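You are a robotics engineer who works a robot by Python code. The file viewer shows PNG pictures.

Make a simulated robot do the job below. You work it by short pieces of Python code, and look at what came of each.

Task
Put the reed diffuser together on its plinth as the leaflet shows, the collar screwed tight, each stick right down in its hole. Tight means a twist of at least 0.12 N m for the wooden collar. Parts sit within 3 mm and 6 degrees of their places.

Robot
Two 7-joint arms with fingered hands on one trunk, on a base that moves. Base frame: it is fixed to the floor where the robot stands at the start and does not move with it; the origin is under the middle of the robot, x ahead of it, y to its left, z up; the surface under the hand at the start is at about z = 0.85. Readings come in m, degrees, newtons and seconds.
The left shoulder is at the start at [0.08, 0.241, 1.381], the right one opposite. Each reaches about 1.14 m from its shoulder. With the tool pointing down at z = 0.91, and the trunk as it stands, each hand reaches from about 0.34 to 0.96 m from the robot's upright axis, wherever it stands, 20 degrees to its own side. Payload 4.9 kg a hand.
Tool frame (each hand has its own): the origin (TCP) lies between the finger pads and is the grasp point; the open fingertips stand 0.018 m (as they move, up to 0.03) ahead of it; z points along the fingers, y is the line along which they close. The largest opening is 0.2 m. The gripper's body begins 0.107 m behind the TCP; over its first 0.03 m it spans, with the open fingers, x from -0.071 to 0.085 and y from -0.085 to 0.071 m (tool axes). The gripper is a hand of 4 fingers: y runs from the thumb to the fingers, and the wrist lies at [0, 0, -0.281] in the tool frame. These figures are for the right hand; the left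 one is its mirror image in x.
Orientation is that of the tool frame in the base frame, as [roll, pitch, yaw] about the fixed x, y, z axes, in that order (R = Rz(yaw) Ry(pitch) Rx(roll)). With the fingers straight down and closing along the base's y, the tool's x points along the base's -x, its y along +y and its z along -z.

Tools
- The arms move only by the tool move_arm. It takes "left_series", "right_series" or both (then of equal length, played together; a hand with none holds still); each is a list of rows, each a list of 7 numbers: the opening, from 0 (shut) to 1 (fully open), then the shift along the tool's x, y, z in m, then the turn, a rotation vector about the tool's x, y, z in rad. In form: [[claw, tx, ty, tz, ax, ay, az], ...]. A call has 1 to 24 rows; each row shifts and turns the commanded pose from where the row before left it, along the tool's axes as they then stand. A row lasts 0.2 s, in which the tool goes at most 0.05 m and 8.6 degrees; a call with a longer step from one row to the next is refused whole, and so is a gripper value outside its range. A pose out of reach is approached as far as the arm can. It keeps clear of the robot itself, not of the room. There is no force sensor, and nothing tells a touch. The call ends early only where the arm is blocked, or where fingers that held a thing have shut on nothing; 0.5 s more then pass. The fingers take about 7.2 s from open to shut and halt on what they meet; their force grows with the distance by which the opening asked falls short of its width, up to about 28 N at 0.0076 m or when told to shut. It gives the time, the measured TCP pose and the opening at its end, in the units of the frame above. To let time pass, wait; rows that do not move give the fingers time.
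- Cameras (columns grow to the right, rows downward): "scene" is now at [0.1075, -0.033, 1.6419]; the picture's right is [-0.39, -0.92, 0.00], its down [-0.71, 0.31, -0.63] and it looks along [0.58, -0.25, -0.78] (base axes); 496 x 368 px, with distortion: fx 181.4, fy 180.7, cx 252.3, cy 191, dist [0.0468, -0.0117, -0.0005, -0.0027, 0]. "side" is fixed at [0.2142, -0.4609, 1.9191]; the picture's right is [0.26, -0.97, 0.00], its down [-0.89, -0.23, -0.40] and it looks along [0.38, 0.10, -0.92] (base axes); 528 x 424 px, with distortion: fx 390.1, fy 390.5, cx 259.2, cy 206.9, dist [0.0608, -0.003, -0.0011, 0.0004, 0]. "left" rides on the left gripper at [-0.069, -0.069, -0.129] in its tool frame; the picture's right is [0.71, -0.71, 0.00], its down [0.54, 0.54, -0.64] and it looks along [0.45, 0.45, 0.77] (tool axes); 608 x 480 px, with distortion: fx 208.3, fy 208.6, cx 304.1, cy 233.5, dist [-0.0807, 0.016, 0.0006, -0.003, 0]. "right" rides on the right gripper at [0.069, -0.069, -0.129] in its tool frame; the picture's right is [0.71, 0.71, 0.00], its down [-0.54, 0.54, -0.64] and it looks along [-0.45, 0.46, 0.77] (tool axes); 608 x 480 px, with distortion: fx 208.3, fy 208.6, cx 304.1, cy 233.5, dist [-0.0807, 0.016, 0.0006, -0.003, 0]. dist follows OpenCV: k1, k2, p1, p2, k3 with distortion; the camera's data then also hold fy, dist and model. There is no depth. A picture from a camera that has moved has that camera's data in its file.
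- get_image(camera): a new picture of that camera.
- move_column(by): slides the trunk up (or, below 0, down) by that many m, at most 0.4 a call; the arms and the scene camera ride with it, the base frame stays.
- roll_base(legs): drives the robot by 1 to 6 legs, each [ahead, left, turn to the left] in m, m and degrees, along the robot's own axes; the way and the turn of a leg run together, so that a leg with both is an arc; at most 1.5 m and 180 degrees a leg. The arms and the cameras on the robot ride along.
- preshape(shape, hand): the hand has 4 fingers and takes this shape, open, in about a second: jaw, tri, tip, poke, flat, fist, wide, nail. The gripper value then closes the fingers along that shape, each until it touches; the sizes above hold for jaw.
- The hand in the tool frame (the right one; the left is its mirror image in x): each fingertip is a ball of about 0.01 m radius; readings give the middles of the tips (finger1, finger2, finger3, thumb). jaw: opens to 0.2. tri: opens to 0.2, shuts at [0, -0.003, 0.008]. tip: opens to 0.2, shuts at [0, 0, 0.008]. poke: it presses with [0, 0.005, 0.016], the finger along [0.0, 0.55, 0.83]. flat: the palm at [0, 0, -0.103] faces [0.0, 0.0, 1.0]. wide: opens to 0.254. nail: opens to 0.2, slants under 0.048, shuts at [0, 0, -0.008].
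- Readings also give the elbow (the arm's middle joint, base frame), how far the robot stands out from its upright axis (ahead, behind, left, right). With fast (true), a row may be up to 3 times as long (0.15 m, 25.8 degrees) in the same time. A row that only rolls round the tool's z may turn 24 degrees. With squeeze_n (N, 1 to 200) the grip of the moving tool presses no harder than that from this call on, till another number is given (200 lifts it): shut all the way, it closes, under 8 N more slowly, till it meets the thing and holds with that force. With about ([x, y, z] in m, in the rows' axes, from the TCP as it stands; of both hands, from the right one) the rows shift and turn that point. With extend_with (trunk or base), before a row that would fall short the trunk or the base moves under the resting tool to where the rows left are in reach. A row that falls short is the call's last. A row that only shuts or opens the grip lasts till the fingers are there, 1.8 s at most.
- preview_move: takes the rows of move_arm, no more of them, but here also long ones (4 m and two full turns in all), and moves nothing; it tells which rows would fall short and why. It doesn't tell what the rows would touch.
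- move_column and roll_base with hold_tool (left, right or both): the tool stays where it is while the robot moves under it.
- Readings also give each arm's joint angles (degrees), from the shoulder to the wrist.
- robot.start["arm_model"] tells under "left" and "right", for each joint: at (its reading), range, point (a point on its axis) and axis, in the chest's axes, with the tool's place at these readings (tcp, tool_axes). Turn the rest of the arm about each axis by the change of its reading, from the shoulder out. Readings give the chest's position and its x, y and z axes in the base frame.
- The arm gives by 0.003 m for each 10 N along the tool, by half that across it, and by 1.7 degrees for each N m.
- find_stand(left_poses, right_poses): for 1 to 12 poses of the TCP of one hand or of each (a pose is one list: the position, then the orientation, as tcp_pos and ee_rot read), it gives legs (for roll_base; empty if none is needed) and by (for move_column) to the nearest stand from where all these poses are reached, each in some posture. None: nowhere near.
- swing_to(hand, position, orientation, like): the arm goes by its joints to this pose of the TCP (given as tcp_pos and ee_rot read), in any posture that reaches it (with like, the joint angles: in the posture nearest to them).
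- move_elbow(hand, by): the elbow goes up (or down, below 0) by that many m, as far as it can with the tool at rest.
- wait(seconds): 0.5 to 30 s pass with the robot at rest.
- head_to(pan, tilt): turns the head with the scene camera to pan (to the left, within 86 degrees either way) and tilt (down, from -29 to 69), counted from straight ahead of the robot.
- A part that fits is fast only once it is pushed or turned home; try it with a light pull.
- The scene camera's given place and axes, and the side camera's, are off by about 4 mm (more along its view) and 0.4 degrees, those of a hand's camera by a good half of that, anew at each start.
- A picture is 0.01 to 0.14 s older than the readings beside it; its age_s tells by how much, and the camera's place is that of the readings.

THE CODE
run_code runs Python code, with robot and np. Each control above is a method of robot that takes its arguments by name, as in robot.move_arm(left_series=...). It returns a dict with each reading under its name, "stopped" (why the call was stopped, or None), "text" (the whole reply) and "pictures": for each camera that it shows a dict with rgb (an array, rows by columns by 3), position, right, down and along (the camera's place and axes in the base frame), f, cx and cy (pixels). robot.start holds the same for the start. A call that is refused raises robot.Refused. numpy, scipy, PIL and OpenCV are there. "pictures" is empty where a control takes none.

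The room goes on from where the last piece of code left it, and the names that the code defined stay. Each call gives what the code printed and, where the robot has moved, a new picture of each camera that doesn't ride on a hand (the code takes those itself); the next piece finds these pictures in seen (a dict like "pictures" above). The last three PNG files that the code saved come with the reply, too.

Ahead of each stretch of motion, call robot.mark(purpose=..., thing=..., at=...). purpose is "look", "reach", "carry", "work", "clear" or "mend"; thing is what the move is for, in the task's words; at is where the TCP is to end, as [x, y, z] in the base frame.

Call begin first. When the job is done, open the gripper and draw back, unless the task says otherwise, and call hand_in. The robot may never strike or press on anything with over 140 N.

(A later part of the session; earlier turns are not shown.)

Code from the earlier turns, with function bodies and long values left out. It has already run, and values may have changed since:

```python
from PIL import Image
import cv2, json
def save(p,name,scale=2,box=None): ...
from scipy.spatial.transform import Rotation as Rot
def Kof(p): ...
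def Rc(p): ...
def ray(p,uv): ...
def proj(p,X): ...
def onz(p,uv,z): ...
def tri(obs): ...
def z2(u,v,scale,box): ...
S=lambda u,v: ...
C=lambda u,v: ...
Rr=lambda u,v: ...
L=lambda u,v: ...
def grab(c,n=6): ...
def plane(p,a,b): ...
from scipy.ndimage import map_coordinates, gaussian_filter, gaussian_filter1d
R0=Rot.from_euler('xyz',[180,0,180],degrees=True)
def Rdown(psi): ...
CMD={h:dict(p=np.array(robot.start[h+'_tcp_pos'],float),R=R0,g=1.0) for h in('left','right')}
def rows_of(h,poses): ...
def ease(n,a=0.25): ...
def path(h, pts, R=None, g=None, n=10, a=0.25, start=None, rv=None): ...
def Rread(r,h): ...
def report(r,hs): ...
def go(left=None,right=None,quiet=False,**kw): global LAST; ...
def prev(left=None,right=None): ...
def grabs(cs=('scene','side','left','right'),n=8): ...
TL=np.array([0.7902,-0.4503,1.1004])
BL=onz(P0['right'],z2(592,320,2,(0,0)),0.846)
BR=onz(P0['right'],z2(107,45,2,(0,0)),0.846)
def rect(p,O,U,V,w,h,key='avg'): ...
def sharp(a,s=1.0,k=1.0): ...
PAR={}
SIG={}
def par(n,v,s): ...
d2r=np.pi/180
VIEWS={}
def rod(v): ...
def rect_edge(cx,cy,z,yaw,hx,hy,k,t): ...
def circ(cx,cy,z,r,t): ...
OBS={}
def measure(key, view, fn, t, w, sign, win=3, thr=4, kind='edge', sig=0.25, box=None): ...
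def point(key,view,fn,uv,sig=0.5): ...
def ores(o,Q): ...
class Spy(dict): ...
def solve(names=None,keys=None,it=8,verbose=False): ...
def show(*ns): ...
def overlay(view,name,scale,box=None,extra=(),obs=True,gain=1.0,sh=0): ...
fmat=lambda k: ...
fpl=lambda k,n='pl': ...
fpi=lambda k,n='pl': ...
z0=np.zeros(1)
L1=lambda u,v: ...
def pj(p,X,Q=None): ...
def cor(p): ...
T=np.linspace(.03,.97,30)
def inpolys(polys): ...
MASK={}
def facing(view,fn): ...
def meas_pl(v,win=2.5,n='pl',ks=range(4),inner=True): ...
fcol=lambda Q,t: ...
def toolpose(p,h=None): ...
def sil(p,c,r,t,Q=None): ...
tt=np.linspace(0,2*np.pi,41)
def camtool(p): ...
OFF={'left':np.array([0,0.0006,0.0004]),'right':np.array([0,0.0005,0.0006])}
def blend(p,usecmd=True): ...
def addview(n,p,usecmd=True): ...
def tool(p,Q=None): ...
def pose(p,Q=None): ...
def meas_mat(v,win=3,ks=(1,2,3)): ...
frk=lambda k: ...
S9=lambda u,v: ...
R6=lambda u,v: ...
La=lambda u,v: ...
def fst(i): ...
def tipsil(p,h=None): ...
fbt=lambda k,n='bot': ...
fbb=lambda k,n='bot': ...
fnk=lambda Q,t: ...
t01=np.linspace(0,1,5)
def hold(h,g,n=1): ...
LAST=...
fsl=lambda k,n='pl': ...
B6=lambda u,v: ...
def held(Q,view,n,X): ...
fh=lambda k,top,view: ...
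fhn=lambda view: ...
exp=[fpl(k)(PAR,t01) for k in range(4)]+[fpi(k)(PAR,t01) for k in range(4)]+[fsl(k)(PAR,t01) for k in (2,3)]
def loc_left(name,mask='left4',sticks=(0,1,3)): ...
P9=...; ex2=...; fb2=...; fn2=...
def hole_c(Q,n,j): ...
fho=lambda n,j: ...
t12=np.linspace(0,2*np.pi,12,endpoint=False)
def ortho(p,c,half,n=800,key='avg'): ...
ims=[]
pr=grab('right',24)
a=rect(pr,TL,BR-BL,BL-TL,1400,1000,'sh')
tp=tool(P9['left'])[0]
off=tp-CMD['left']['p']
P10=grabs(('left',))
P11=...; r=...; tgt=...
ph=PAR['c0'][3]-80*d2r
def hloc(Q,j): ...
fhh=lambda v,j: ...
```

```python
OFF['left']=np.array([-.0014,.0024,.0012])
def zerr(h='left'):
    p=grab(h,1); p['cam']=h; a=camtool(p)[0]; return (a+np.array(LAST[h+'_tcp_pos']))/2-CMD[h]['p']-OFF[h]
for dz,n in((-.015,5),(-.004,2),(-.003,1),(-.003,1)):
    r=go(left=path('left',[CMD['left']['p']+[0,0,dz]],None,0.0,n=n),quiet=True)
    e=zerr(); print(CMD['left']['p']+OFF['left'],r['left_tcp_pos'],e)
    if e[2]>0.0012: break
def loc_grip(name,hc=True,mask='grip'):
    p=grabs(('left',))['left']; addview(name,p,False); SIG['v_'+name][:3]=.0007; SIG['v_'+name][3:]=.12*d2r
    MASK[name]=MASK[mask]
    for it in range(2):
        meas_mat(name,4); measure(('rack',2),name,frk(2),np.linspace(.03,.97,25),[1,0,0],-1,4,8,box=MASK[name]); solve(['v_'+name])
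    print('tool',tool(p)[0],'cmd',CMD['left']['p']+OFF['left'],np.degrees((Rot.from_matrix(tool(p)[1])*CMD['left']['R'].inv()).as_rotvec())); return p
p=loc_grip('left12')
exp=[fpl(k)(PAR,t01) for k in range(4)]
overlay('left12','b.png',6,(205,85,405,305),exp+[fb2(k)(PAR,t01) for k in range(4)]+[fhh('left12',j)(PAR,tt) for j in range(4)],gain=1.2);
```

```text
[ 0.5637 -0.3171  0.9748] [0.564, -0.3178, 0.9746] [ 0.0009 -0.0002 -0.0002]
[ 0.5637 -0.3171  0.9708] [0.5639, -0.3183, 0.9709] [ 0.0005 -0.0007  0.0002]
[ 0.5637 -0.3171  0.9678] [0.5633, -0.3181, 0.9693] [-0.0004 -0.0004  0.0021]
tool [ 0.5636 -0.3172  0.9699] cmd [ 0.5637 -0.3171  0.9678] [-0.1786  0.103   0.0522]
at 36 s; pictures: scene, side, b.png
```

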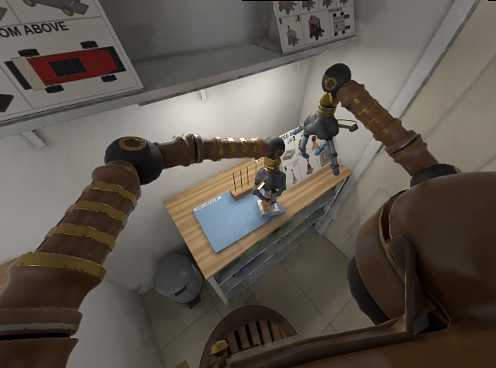

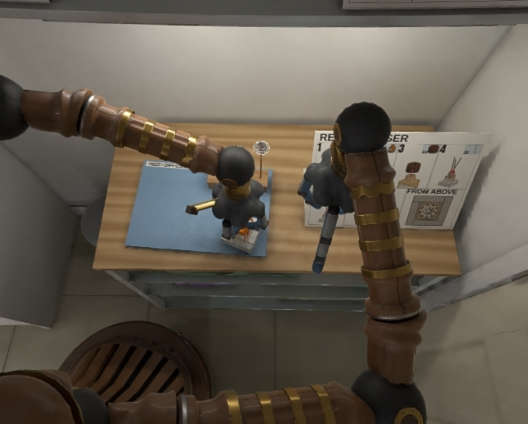

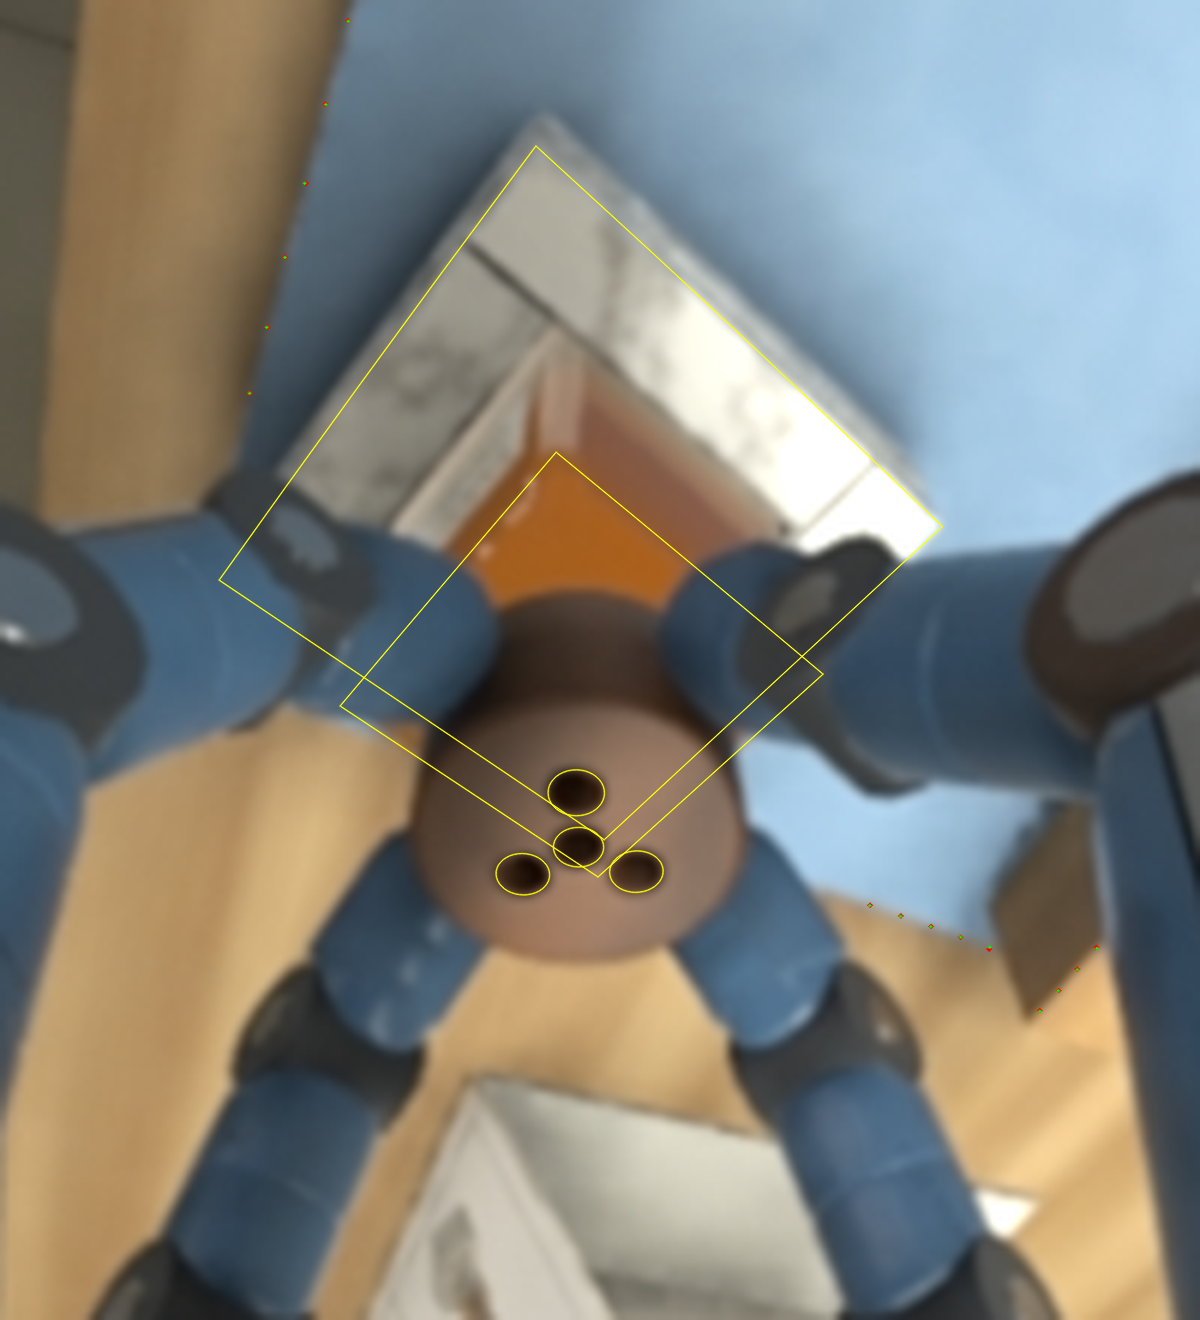

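```python
robot.mark(purpose="work",thing="wooden collar",at=[0.564,-0.318,0.965])
def screw(deg,dz,n=None,c=(0.0006,0.0004,0),g=0.0,h='left'):
    n=n or int(np.ceil(abs(deg)/8.5)); p0,Ra=CMD[h]['p'],CMD[h]['R']; c=np.array(c); cw=p0+Ra.apply(c); out=[]
    for i in range(1,n+1):
        R=Rot.from_euler('z',-deg*i/n,degrees=True)*Ra; out.append((cw-R.apply(c)+[0,0,dz*i/n],R,g))
    return out
def psi_of(R): return np.degrees((R*R0.inv()).as_rotvec()[2])
def collar_state(name,img='b.png'):
    p=loc_grip(name); n='c_'+name
    X=held(PAR,name,'hc',np.array([[0,0,0],hloc(PAR,0)])); a=np.arctan2(*(X[1]-X[0])[1::-1])
    best=None
    for da in np.radians(np.arange(-60,60,2.)):
        PAR[n]=np.r_[X[0],a+da]; uv=pj(p,np.array([hole_c(PAR,n,j) for j in range(3)])); v=map_coordinates(gaussian_filter(p['avg'][...,0],1.5),[uv[:,1],uv[:,0]],order=1).sum()
        if best is None or v<best[0]: best=(v,da)
    par(n,np.r_[X[0],a+best[1]],[.002,.002,.0005,.1])
    m='pl_'+name; par(m,[*PLN[:2],0,PLN[3]],[.003,.003,1,.1])
    for it in range(2):
        for j in range(4): measure(('hole',j),name,fho(n,j),t12,[1,0,0],1,1.8,3)
        for k in range(4):
            if facing(name,fpl(k,m)): measure(('slab',k),name,fsl(k,m),np.linspace(.05,.95,14),[1,0,-.5],-1,3,3,box=MASK[name])
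        solve([n,m])
    print('collar top',PAR[n][:3],'phase',PAR[n][3]/d2r,'slip in hand',(PAR[n][3]-a)/d2r,'| plinth',PAR[m][:2],PAR[m][3]/d2r)
    overlay(name,img,4.5,(185,75,425,315),[fpl(k,m)(PAR,t01) for k in range(4)],gain=1.2); return p
PLN=PAR['pl'].copy()
r=go(left=screw(90,-0.0007))
p=collar_state('left13')
```

```text
t 38.2 stopped None
left pos [0.565, -0.317, 0.968] rot [179.8, 0.1, -102.0] gap 0.0383 | err mm [-1.1  2.5  2.1] deg [0.14 0.17 0.  ]
  joints [-15.7, 89.1, -106.4, 72.0, -85.7, 74.1, 75.2] elbow [0.5002, 0.0845, 1.3612] tips [[-0.0277, 0.0002, 0.0077], [-0.0005, 0.0281, 0.0072], [0.0277, -0.0008, 0.0084], [-0.0004, -0.0273, 0.0075]]
tool [ 0.5648 -0.3172  0.9688] cmd [ 0.5647 -0.3171  0.9671] [0.0941 0.1888 0.0499]
collar top [ 0.5641 -0.318   0.9701] phase 34.63164172747435 slip in hand 0.08887266722113095 | plinth [ 0.5627 -0.3178] -6.979169288546785
at 38 s; pictures: scene, side, b.png
```

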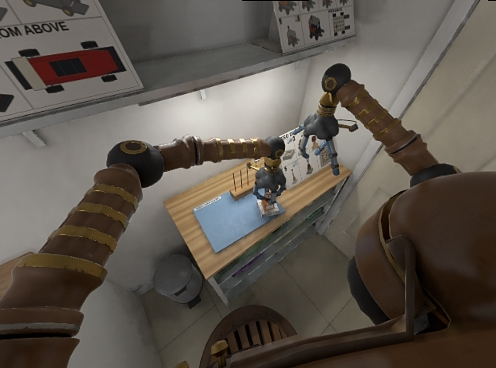

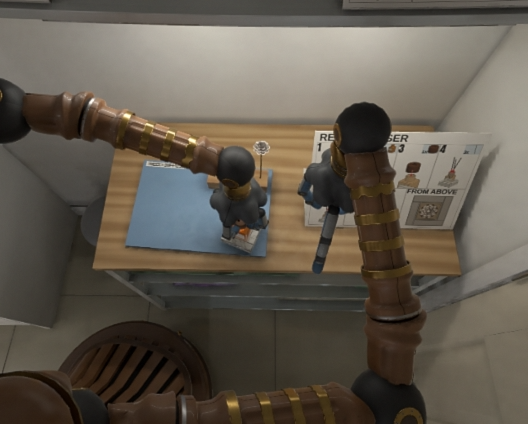

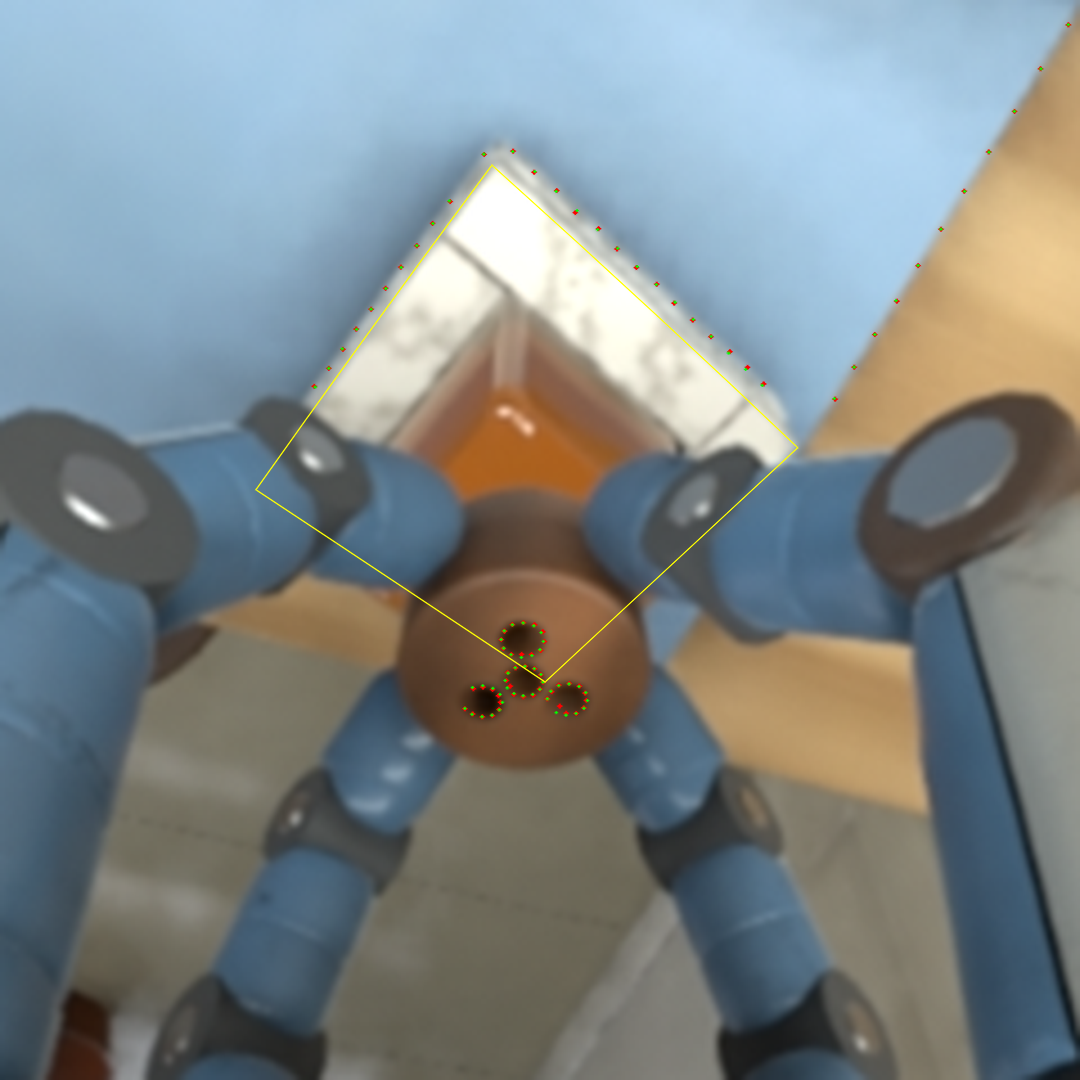

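```python
r=go(left=screw(90,-0.001))
p=collar_state('left14')
```

```text
t 40.7 stopped None
left pos [0.5652, -0.3183, 0.9664] rot [179.7, -0.3, 168.1] gap 0.0382 | err mm [-0.9  2.2  1.5] deg [0.36 0.23 0.1 ]
  joints [-15.9, 88.1, -105.1, 71.2, -86.9, 75.3, -15.0] elbow [0.5003, 0.0785, 1.3553] tips [[-0.0267, 0.0002, 0.0082], [-0.0005, 0.0281, 0.0072], [0.0277, -0.0008, 0.0084], [0.0004, -0.028, 0.0066]]
tool [ 0.5649 -0.3175  0.9683] cmd [ 0.5647 -0.3181  0.9661] [0.2037 0.2334 0.1914]
collar top [ 0.5636 -0.3163  0.9697] phase -54.51788133315656 slip in hand 0.7970249622797662 | plinth [ 0.5629 -0.3175] -6.994483039571748
at 41 s; pictures: scene, side, b.png
```

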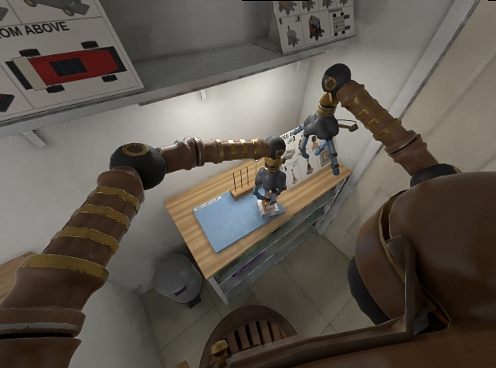

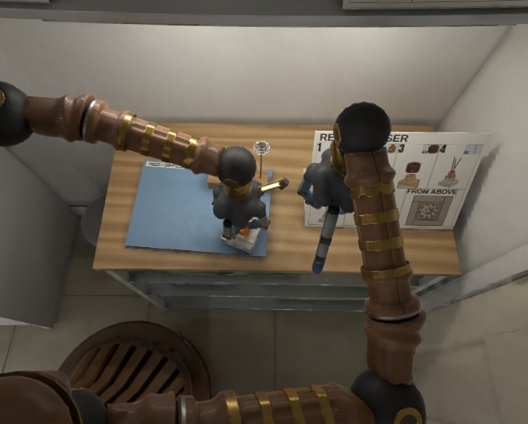

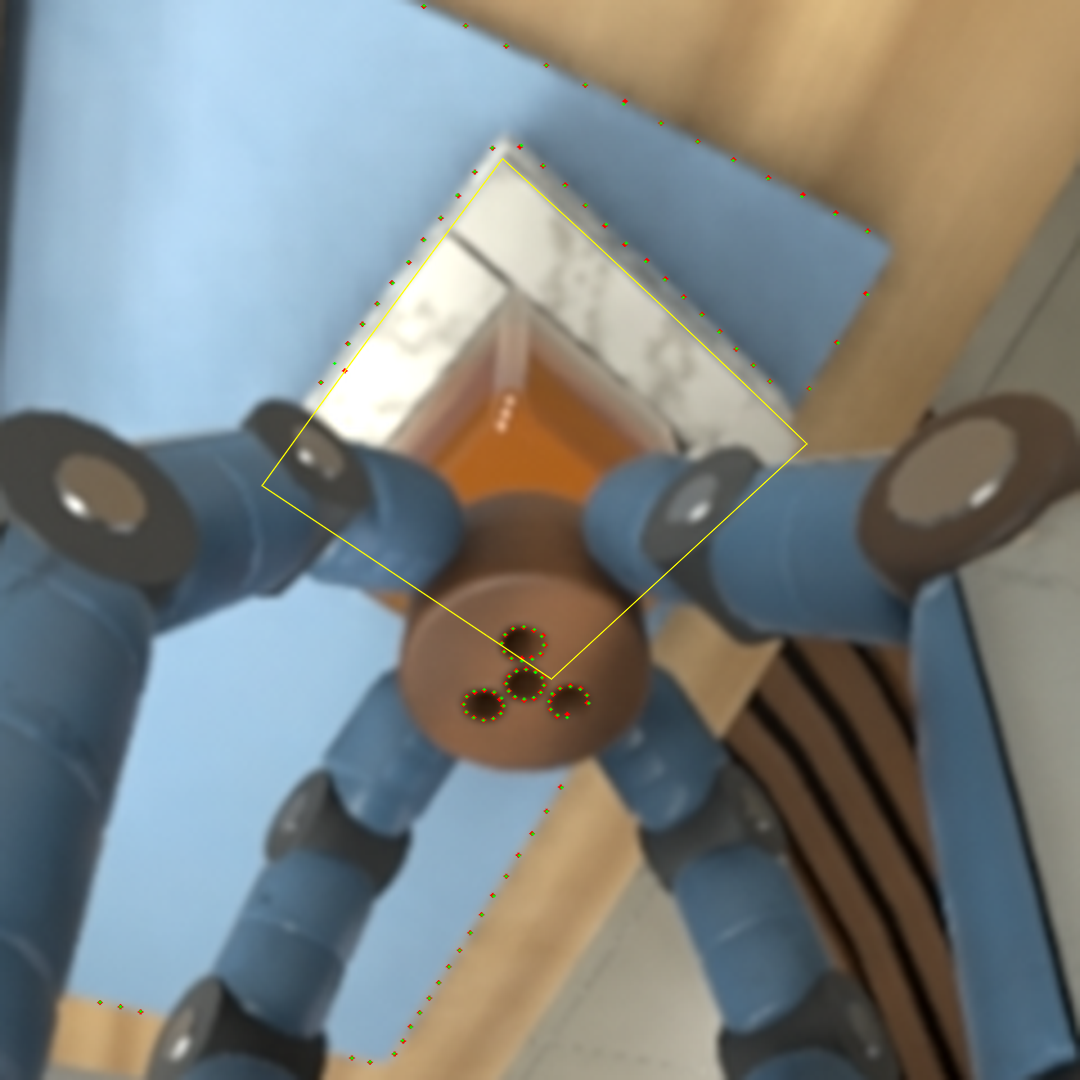

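```python
def shifted(ps,d): return [(q+np.array(d)*(i+1)/len(ps),R,g) for i,(q,R,g) in enumerate(ps)]
r=go(left=shifted(screw(76,-0.0006),[-.0004,.0005,0]),squeeze_n=6)
p=collar_state('left15')
```

```text
t 42.8 stopped None
left pos [0.5648, -0.3185, 0.9659] rot [-179.8, -0.2, 92.3] gap 0.0378 | err mm [-0.   1.6  1.6] deg [0.19 0.21 0.3 ]
  joints [-15.5, 87.6, -104.3, 71.7, -87.9, 75.6, -90.4] elbow [0.4993, 0.0814, 1.3543] tips [[-0.0277, -0.0014, 0.0075], [-0.0003, 0.0279, 0.0077], [0.0277, -0.0008, 0.0084], [-0.0002, -0.0284, 0.0084]]
tool [ 0.5647 -0.3183  0.9673] cmd [ 0.5634 -0.3177  0.9655] [0.0908 0.1733 0.2701]
collar top [ 0.5655 -0.3168  0.9684] phase -131.68412045942944 slip in hand -0.4486446668075428 | plinth [ 0.5631 -0.3179] -7.267810010484301
at 43 s; pictures: scene, side, b.png
```

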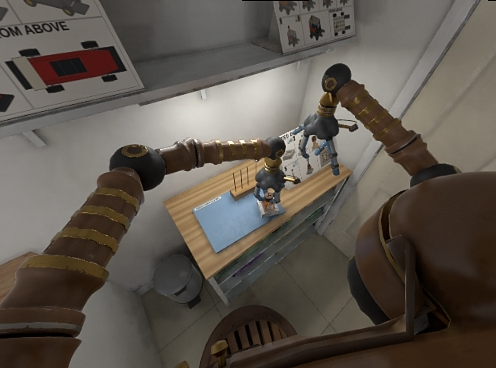

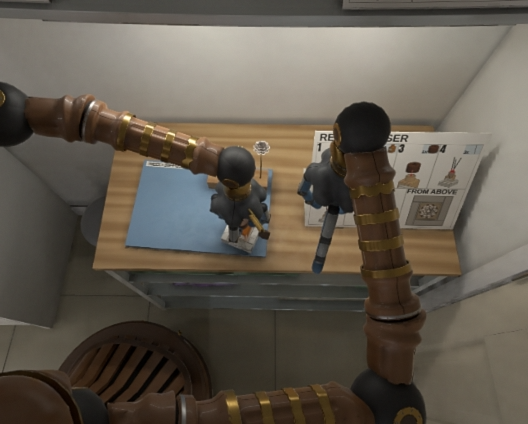

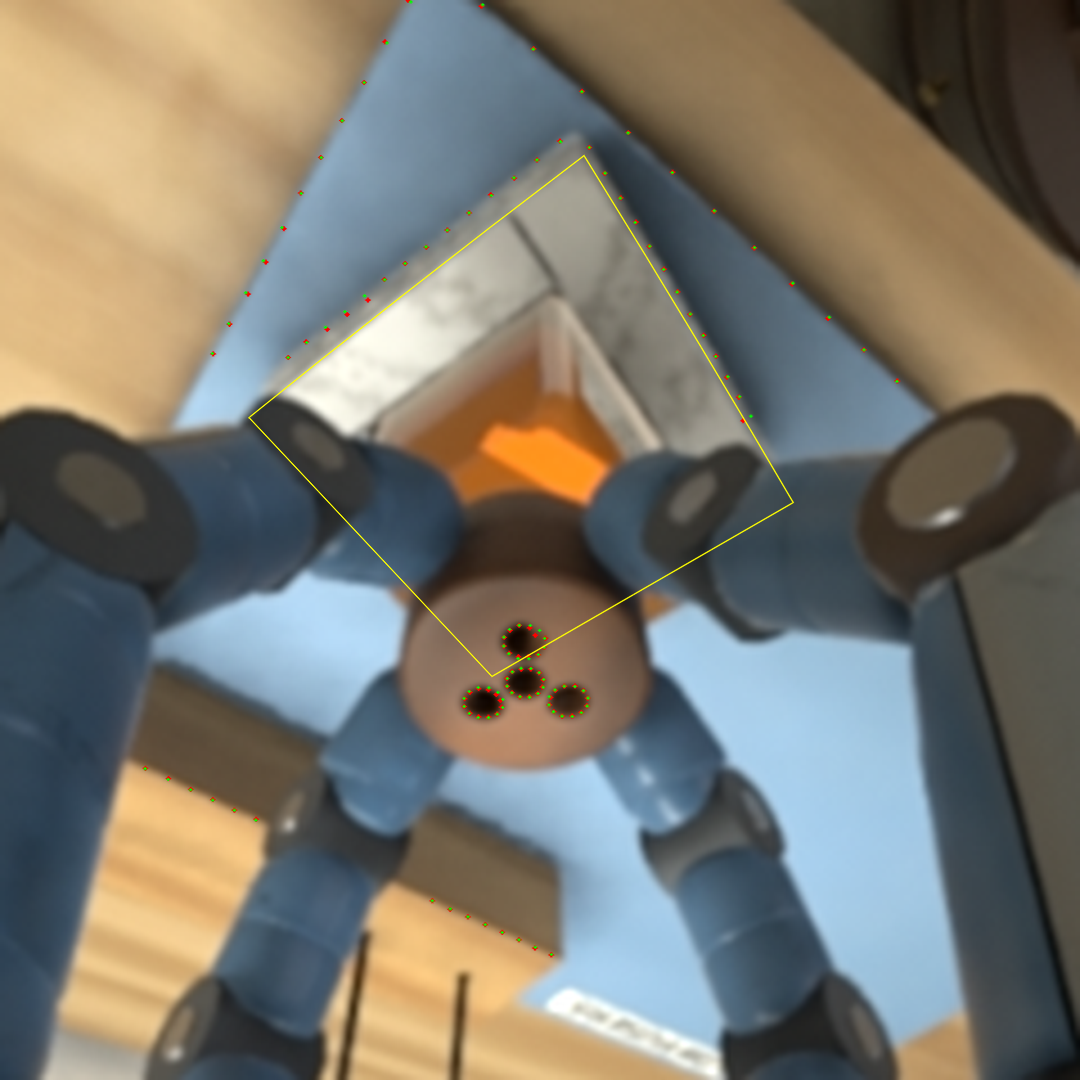

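```python
r=go(left=shifted(screw(76,-0.0007),[.0005,0,0]))
p=collar_state('left16')
```

```text
t 44.9 stopped None
left pos [0.5652, -0.318, 0.9655] rot [-179.7, 0.1, 16.0] gap 0.038 | err mm [0.2 1.3 1.9] deg [ 0.26  0.18 -0.  ]
  joints [-15.5, 87.1, -103.7, 71.4, -88.4, 76.1, -166.9] elbow [0.4971, 0.082, 1.3489] tips [[-0.0277, -0.0014, 0.0075], [-0.0003, 0.0279, 0.0077], [0.0282, -0.0019, 0.0087], [-0.0002, -0.0284, 0.0084]]
tool [ 0.5644 -0.3182  0.9667] cmd [ 0.5636 -0.3169  0.9648] [0.3027 0.2226 0.0671]
collar top [ 0.5657 -0.3185  0.9678] phase 152.3803580871036 slip in hand -0.18154061634867102 | plinth [ 0.5635 -0.3181] -7.39000708059719
at 45 s; pictures: scene, side, b.png
```

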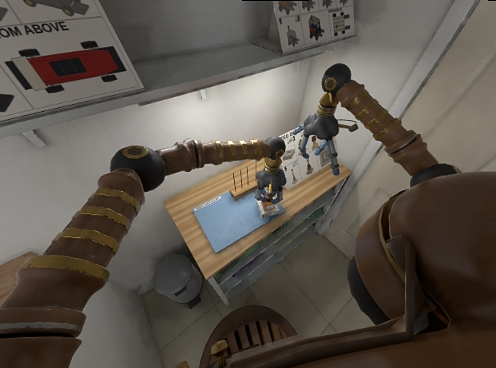

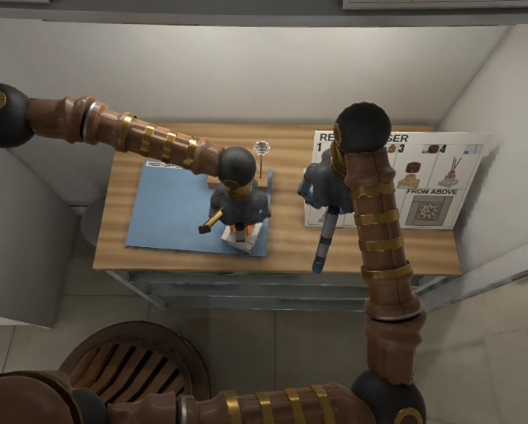

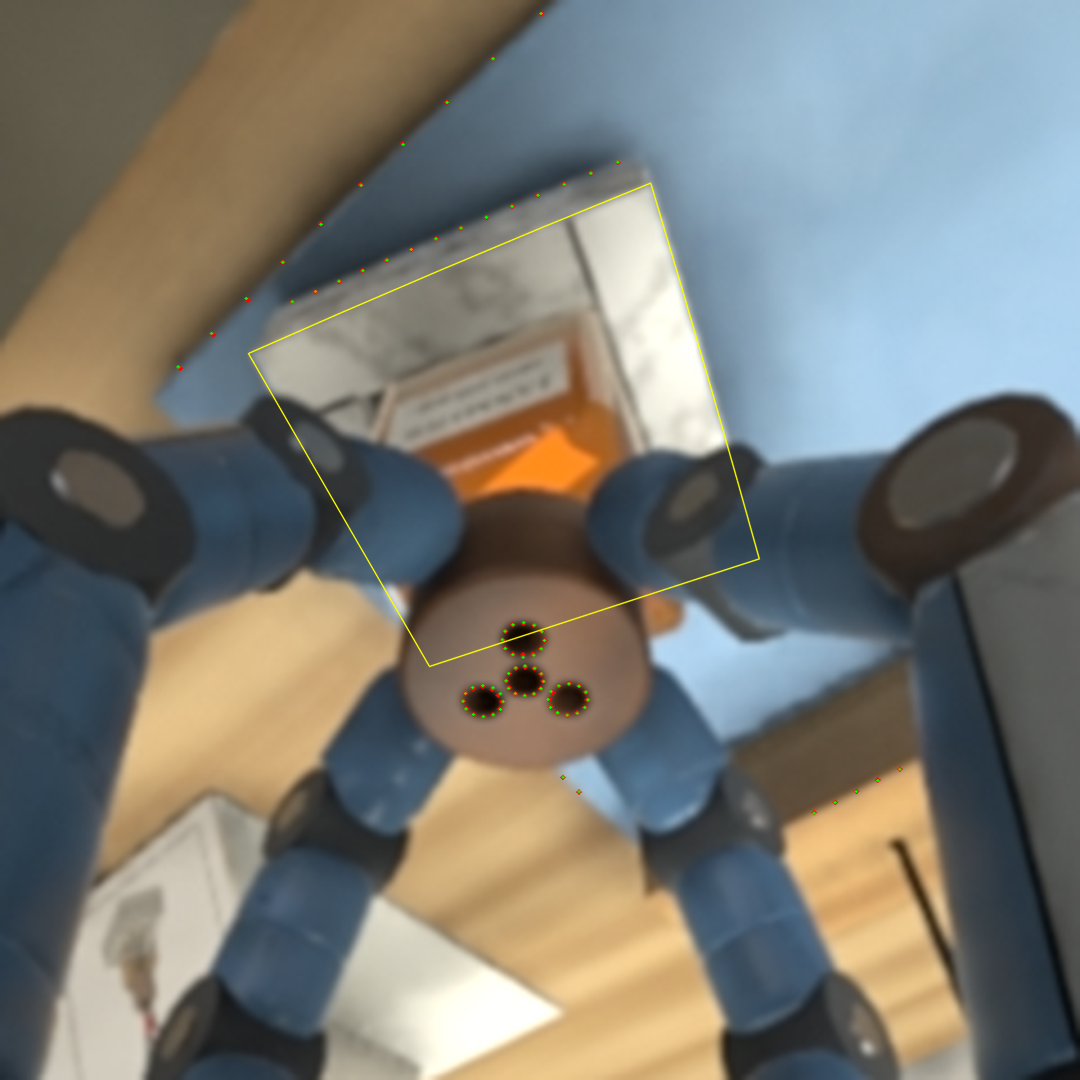

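```python
OFF['left']=np.array([-.0010,.0020,.0012])
tgt=np.array([0.5644,-0.3177,0.9672])-OFF['left']
r=go(left=[(tgt,CMD['left']['R'],0.0),(tgt,CMD['left']['R'],0.28)]+[(tgt,R,0.28) for _,R,_ in screw(-299,0,n=13,c=(0,0,0))])
Pq=grabs(('left',))['left']
r=go(left=hold('left',0.0),squeeze_n=6)
ps=screw(85,-0.0008,c=(0,0,0)); ps=[(q+[0,0,-0.0012*min(1,(i+1)/2)],R,g) for i,(q,R,g) in enumerate(ps)]
if r['left_finger_gap']<0.043:
    ph=ph-299*d2r
    r=go(left=ps)
    p=collar_state('left17')
```

```text
t 49.3 stopped None
left pos [0.5665, -0.3177, 0.9654] rot [179.8, 0.0, -44.6] gap 0.0548 | err mm [ 1.1  2.  -0.6] deg [-0.14  0.14  0.4 ]
  joints [-15.9, 89.8, -107.5, 72.0, -84.8, 73.0, 132.6] elbow [0.4975, 0.0812, 1.3657] tips [[-0.0379, 0.0, 0.0091], [0.0001, 0.0377, 0.0078], [0.0377, 0.0001, 0.0082], [0.0002, -0.0368, 0.0084]]
t 50.6 stopped None
left pos [0.5662, -0.3177, 0.965] rot [179.8, 0.1, -45.0] gap 0.0361 | err mm [ 0.8  2.  -1. ] deg [-0.07  0.21  0.  ]
  joints [-15.9, 89.7, -107.5, 72.0, -84.7, 73.0, 132.2] elbow [0.4975, 0.0812, 1.3657] tips [[-0.0292, 0.0, 0.0092], [-0.0002, 0.0292, 0.0082], [0.0273, -0.0004, 0.0086], [-0.0001, -0.0273, 0.0079]]
t 53.1 stopped None
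left pos [0.5646, -0.318, 0.9645] rot [179.8, 0.1, -130.1] gap 0.0376 | err mm [-0.8  1.7  0.5] deg [ 0.21  0.09 -0.1 ]
  joints [-15.8, 88.6, -106.0, 71.7, -86.3, 74.4, 47.1] elbow [0.4972, 0.0797, 1.3576] tips [[-0.0295, 0.0009, 0.0078], [0.0007, 0.0289, 0.0081], [0.0283, -0.0001, 0.0078], [-0.0001, -0.0273, 0.0079]]
tool [ 0.5646 -0.3173  0.9647] cmd [ 0.5644 -0.3177  0.9652] [ 0.1519  0.1517 -0.1603]
collar top [ 0.5617 -0.3164  0.9664] phase 66.98907832979368 slip in hand -0.34382531462488536 | plinth [ 0.5603 -0.3177] -7.432649166936369
at 53 s; pictures: scene, side, b.png
```

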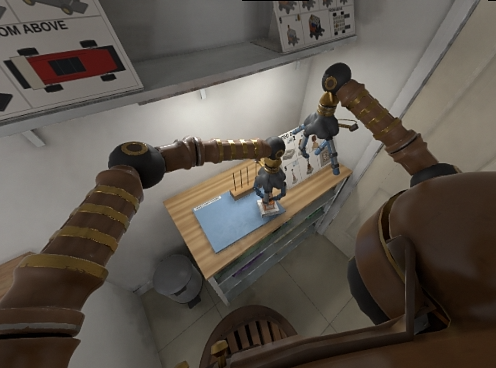

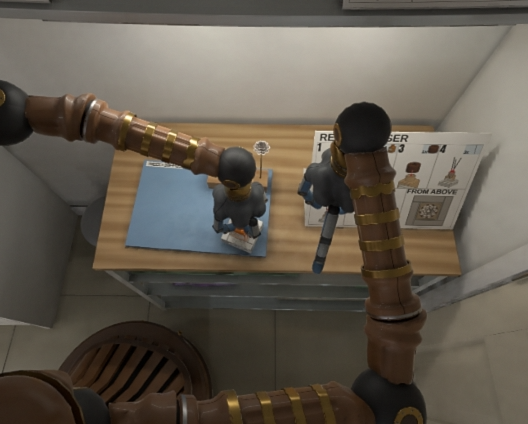

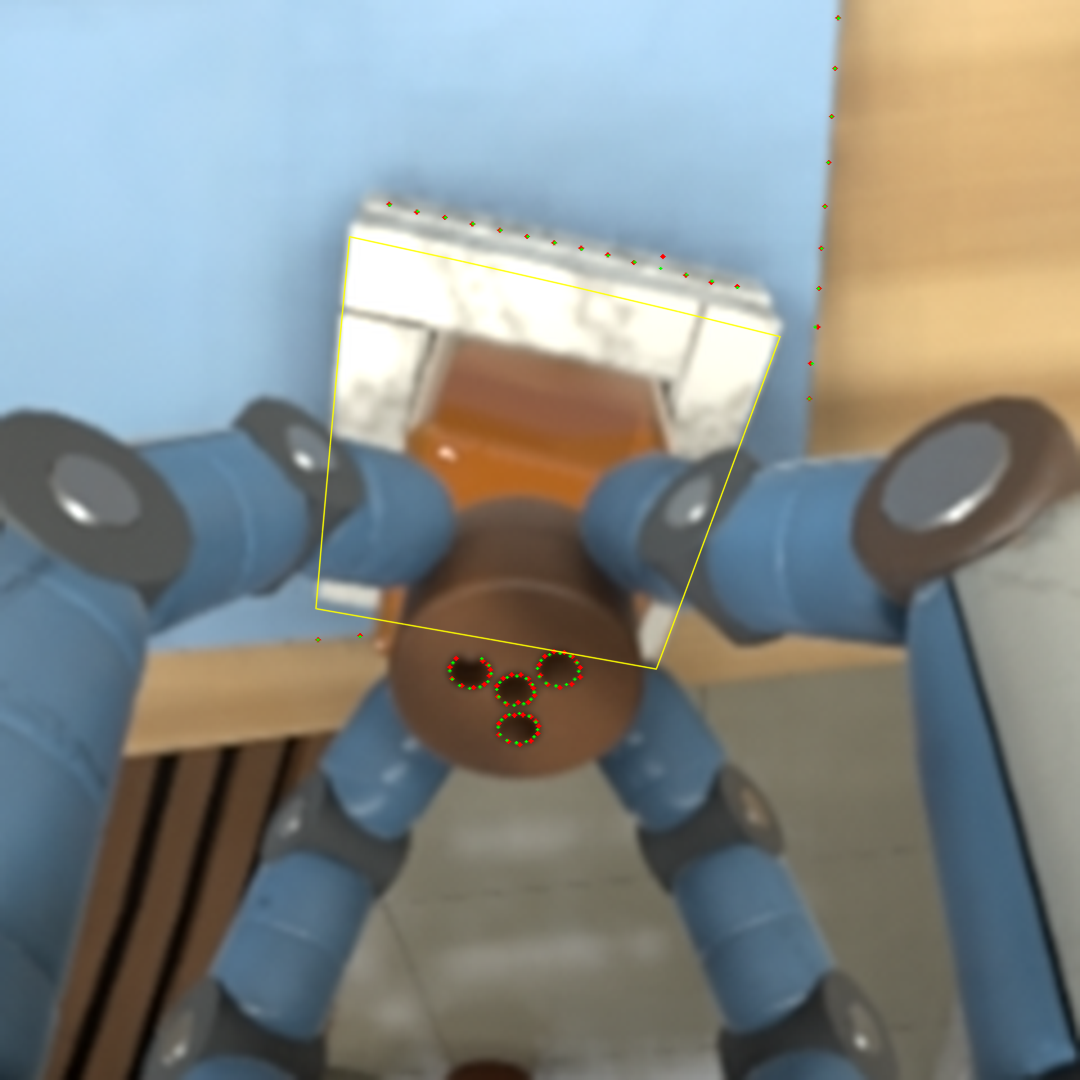

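```python
def collar_state(name,img='b.png'):
    global PLN
    p=loc_grip(name); n='c_'+name
    X=held(PAR,name,'hc',np.array([[0,0,0],hloc(PAR,0)])); a=np.arctan2(*(X[1]-X[0])[1::-1])
    best=None; G=gaussian_filter(p['avg'][...,0],1.5)
    for da in np.radians(np.arange(-20,100,2.)):
        PAR[n]=np.r_[X[0],a+da]; uv=pj(p,np.array([hole_c(PAR,n,j) for j in range(3)])); v=map_coordinates(G,[uv[:,1],uv[:,0]],order=1).sum()
        if best is None or v<best[0]: best=(v,da)
    par(n,np.r_[X[0],a+best[1]],[.002,.002,.0005,.1])
    m='pl_'+name; best=None; G=gaussian_filter(p['avg']@np.array([1,0,-.7]),.7)
    for da in np.radians(np.arange(-80,10,1.)):
        v=0;c=0
        for k in range(4):
            A=pj(p,rect_edge(*PLN[:2],PAR['pl'][2],PLN[3]+da,.043,.043,k,T)); B=pj(p,rect_edge(*PLN[:2],PAR['pl'][2],PLN[3]+da,.054,.054,k,T))
            ok=(A[:,1]<160)&(B[:,1]<160)
            v+=(map_coordinates(G,[A[ok,1],A[ok,0]],order=1)-map_coordinates(G,[B[ok,1],B[ok,0]],order=1)).sum(); c+=ok.sum()
        if best is None or v/c>best[0]: best=(v/c,da)
    par(m,[*PLN[:2],0,PLN[3]+(best[1] if abs(best[1])>.08 else 0)],[.003,.003,1,.1])
    for it in range(3):
        for j in range(4): measure(('hole',j),name,fho(n,j),t12,[1,0,0],1,1.8,3)
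        for k in range(4):
            measure(('slab',k),name,fsl(k,m) if facing(name,fpl(k,m)) else fpl(k,m),np.linspace(.05,.95,14),[1,0,-1],-1,3,3,box=lambda uv:uv[1]<165 and MASK[name](uv))
        solve([n,m])
    print('collar top',PAR[n][:3],'phase',PAR[n][3]/d2r,'slip in hand',(PAR[n][3]-a)/d2r,'| plinth',PAR[m][:2],PAR[m][3]/d2r)
    overlay(name,img,4.5,(185,75,425,315),[fpl(k)(PAR,t01) for k in range(4)],gain=1.1); return p
PAR['hc'][:3]=[-0.0002,0.0012,-0.0025]
for k in list(OBS):
    if k[0][0]=='hh': del OBS[k]
ps=screw(76,-0.0007,c=(0,0.0005,0)); ps=[(q+[0,0,-0.0015*min(1,(i+1)/2)],R,g) for i,(q,R,g) in enumerate(ps)]
r=go(left=ps)
p=collar_state('left18')
```

```text
t 55.4 stopped None
left pos [0.5625, -0.3194, 0.9631] rot [180.0, -0.1, 154.1] gap 0.0377 | err mm [-2.3  0.4  1.3] deg [0.04 0.09 0.1 ]
  joints [-15.6, 87.8, -105.1, 71.8, -87.4, 74.9, -28.6] elbow [0.4963, 0.0824, 1.3556] tips [[-0.0279, 0.0005, 0.0075], [0.0007, 0.0289, 0.0081], [0.0283, -0.0001, 0.0078], [-0.0001, -0.0273, 0.0079]]
tool [ 0.5633 -0.318   0.9635] cmd [ 0.5638 -0.3178  0.963 ] [-0.084   0.0772 -0.0646]
collar top [ 0.563  -0.3155  0.9663] phase -8.607164317414933 slip in hand -0.03720361350347105 | plinth [ 0.5637 -0.3175] -7.2257932139017695
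at 55 s; pictures: scene, side, b.png
```

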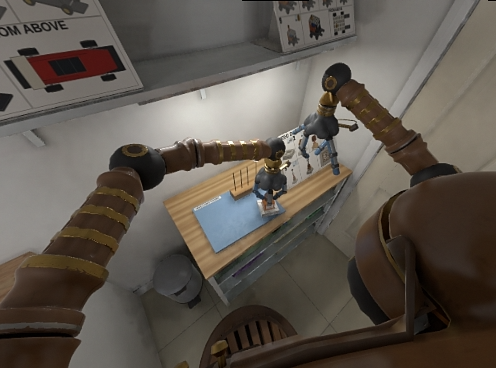

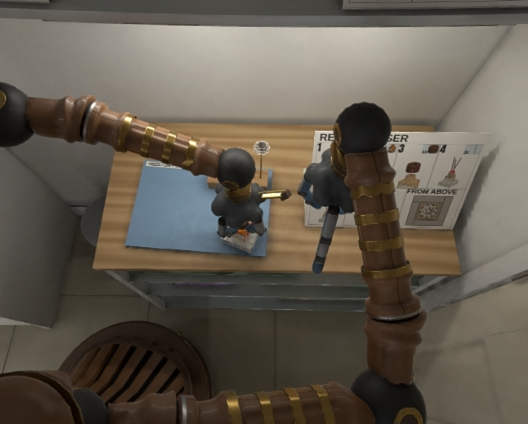

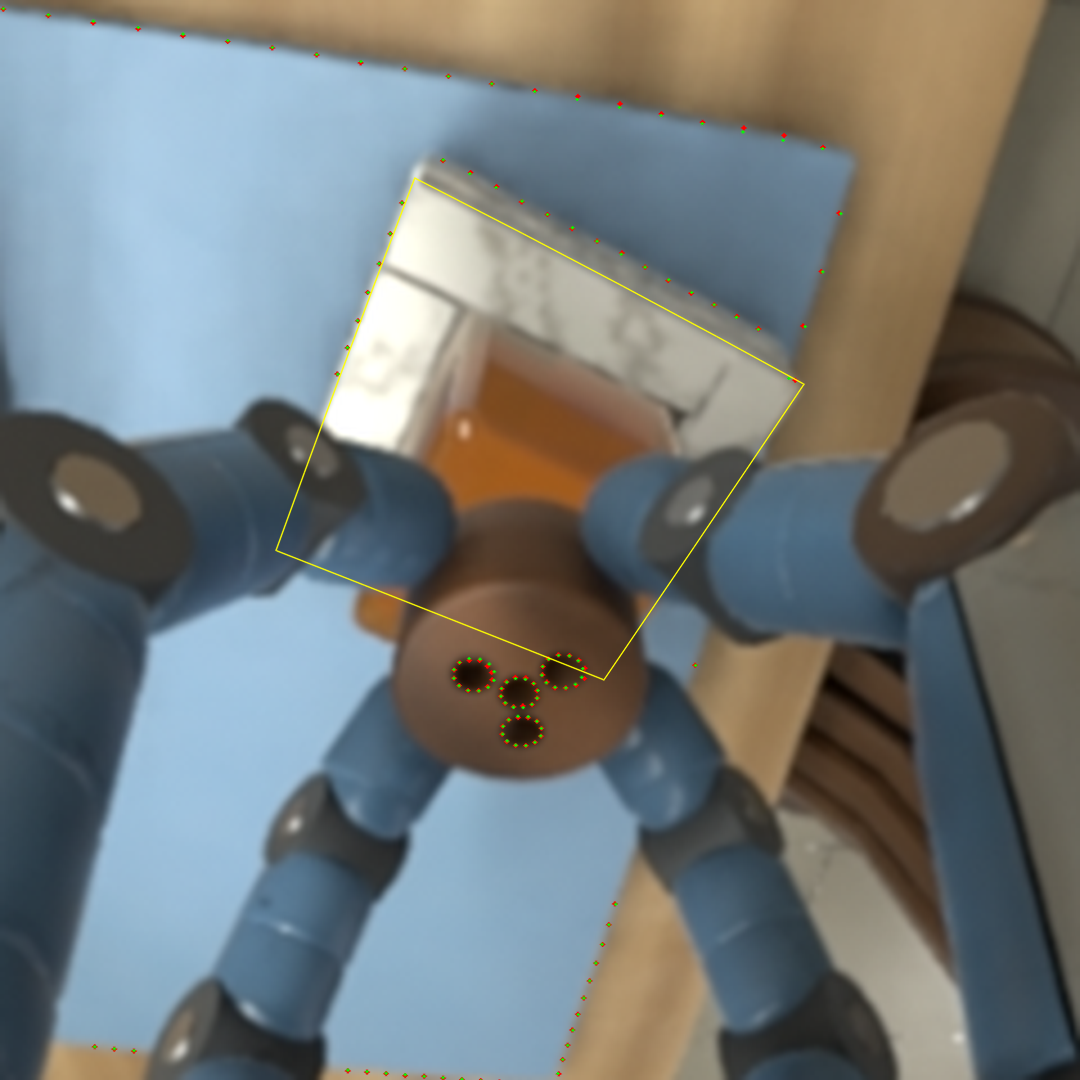

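```python
PAR['hc'][:3]=[-0.0002,0.0005,-0.0045]
ps=screw(68,-0.0005,c=(0,0.0003,0)); ps=[(q+[0,0,-0.0015*min(1,(i+1)/2)],R,g) for i,(q,R,g) in enumerate(ps)]
r=go(left=ps)
p=collar_state('left19')
```

```text
t 57.5 stopped None
left pos [0.5645, -0.3176, 0.9613] rot [-179.7, 0.0, 85.9] gap 0.0387 | err mm [-0.1  1.9  1.5] deg [ 0.02  0.3  -0.1 ]
  joints [-15.4, 87.2, -104.4, 71.6, -88.0, 75.3, -96.8] elbow [0.5004, 0.0839, 1.3489] tips [[-0.0275, 0.0001, 0.0079], [0.0004, 0.028, 0.0069], [0.0282, -0.0015, 0.0081], [-0.0001, -0.0273, 0.0079]]
tool [ 0.5639 -0.3179  0.9617] cmd [ 0.5636 -0.3175  0.961 ] [-0.0525  0.2903 -0.0588]
collar top [ 0.565  -0.3172  0.966 ] phase -77.76356144680152 slip in hand -1.2003752055034071 | plinth [ 0.5634 -0.3179] -7.543131598063645
at 57 s; pictures: scene, side, b.png
```

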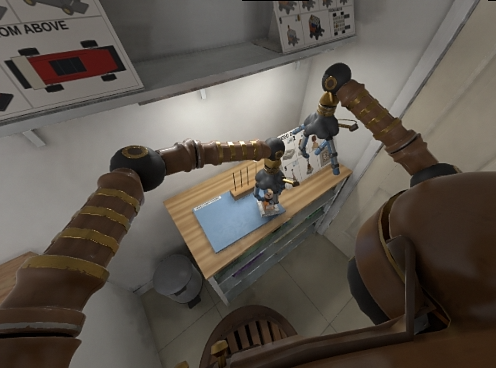

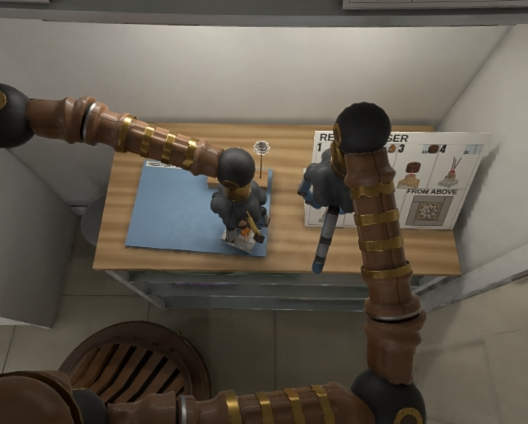

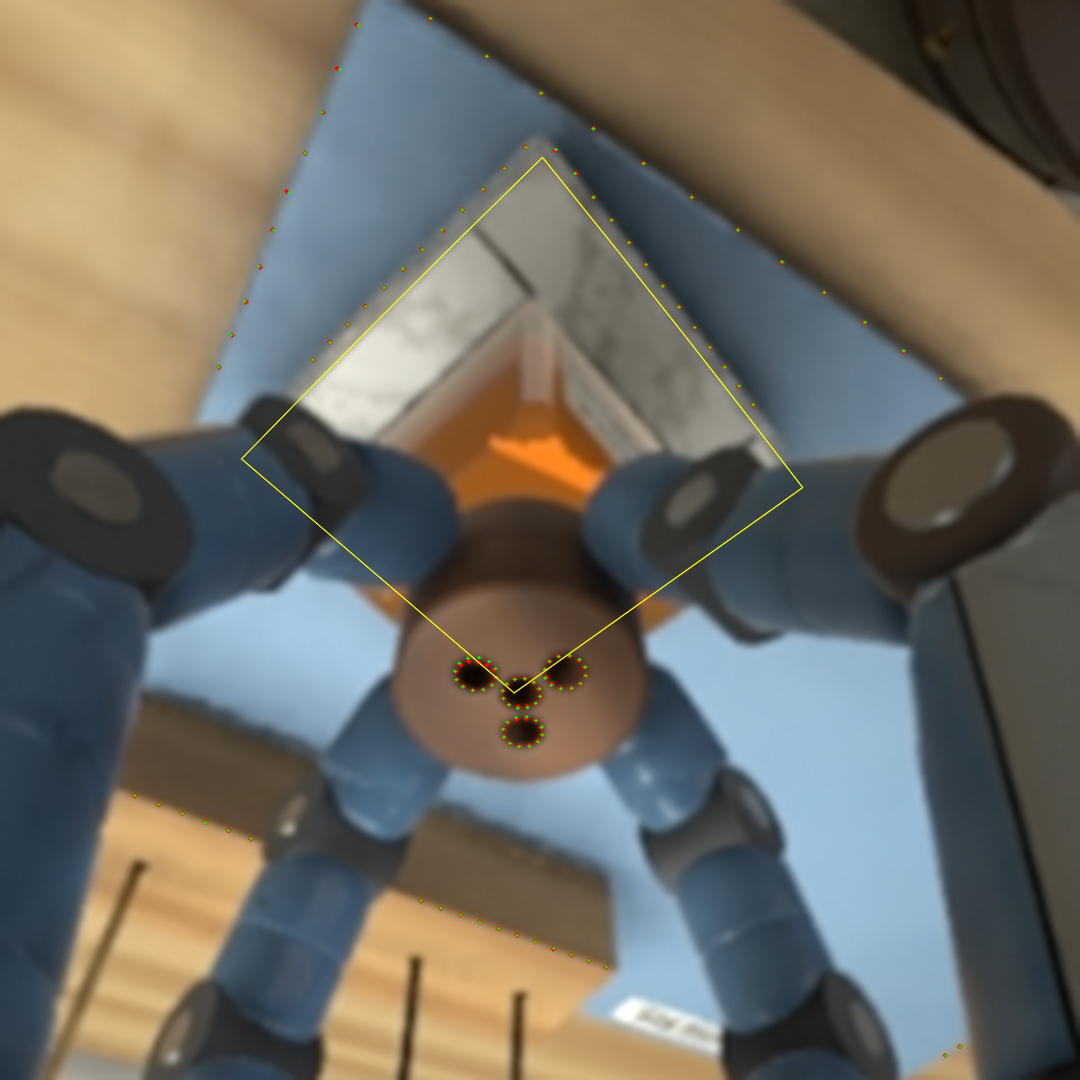

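```python
ps=screw(68,-0.0008,c=(0,0.0003,0)); ps=[(q+[0,0,-0.0007*min(1,(i+1)/2)],R,g) for i,(q,R,g) in enumerate(ps)]
r=go(left=ps)
p=collar_state('left20')
```

```text
t 59.4 stopped None
left pos [0.5641, -0.3174, 0.96] rot [-179.8, 0.1, 18.1] gap 0.0392 | err mm [-0.7  1.9  1.7] deg [0.16 0.16 0.1 ]
  joints [-15.6, 86.9, -104.1, 71.4, -88.5, 75.7, -164.7] elbow [0.4967, 0.0841, 1.3423] tips [[-0.0292, 0.0005, 0.0081], [0.0004, 0.028, 0.0069], [0.0282, -0.0015, 0.0081], [-0.0001, -0.0273, 0.0079]]
tool [ 0.5641 -0.3177  0.961 ] cmd [ 0.5638 -0.3173  0.9595] [0.1575 0.1349 0.1854]
collar top [ 0.5653 -0.3186  0.9653] phase -145.40586652581908 slip in hand -1.0865414339377264 | plinth [ 0.5635 -0.3178] -7.315474993786191
at 59 s; pictures: scene, side, b.png
```

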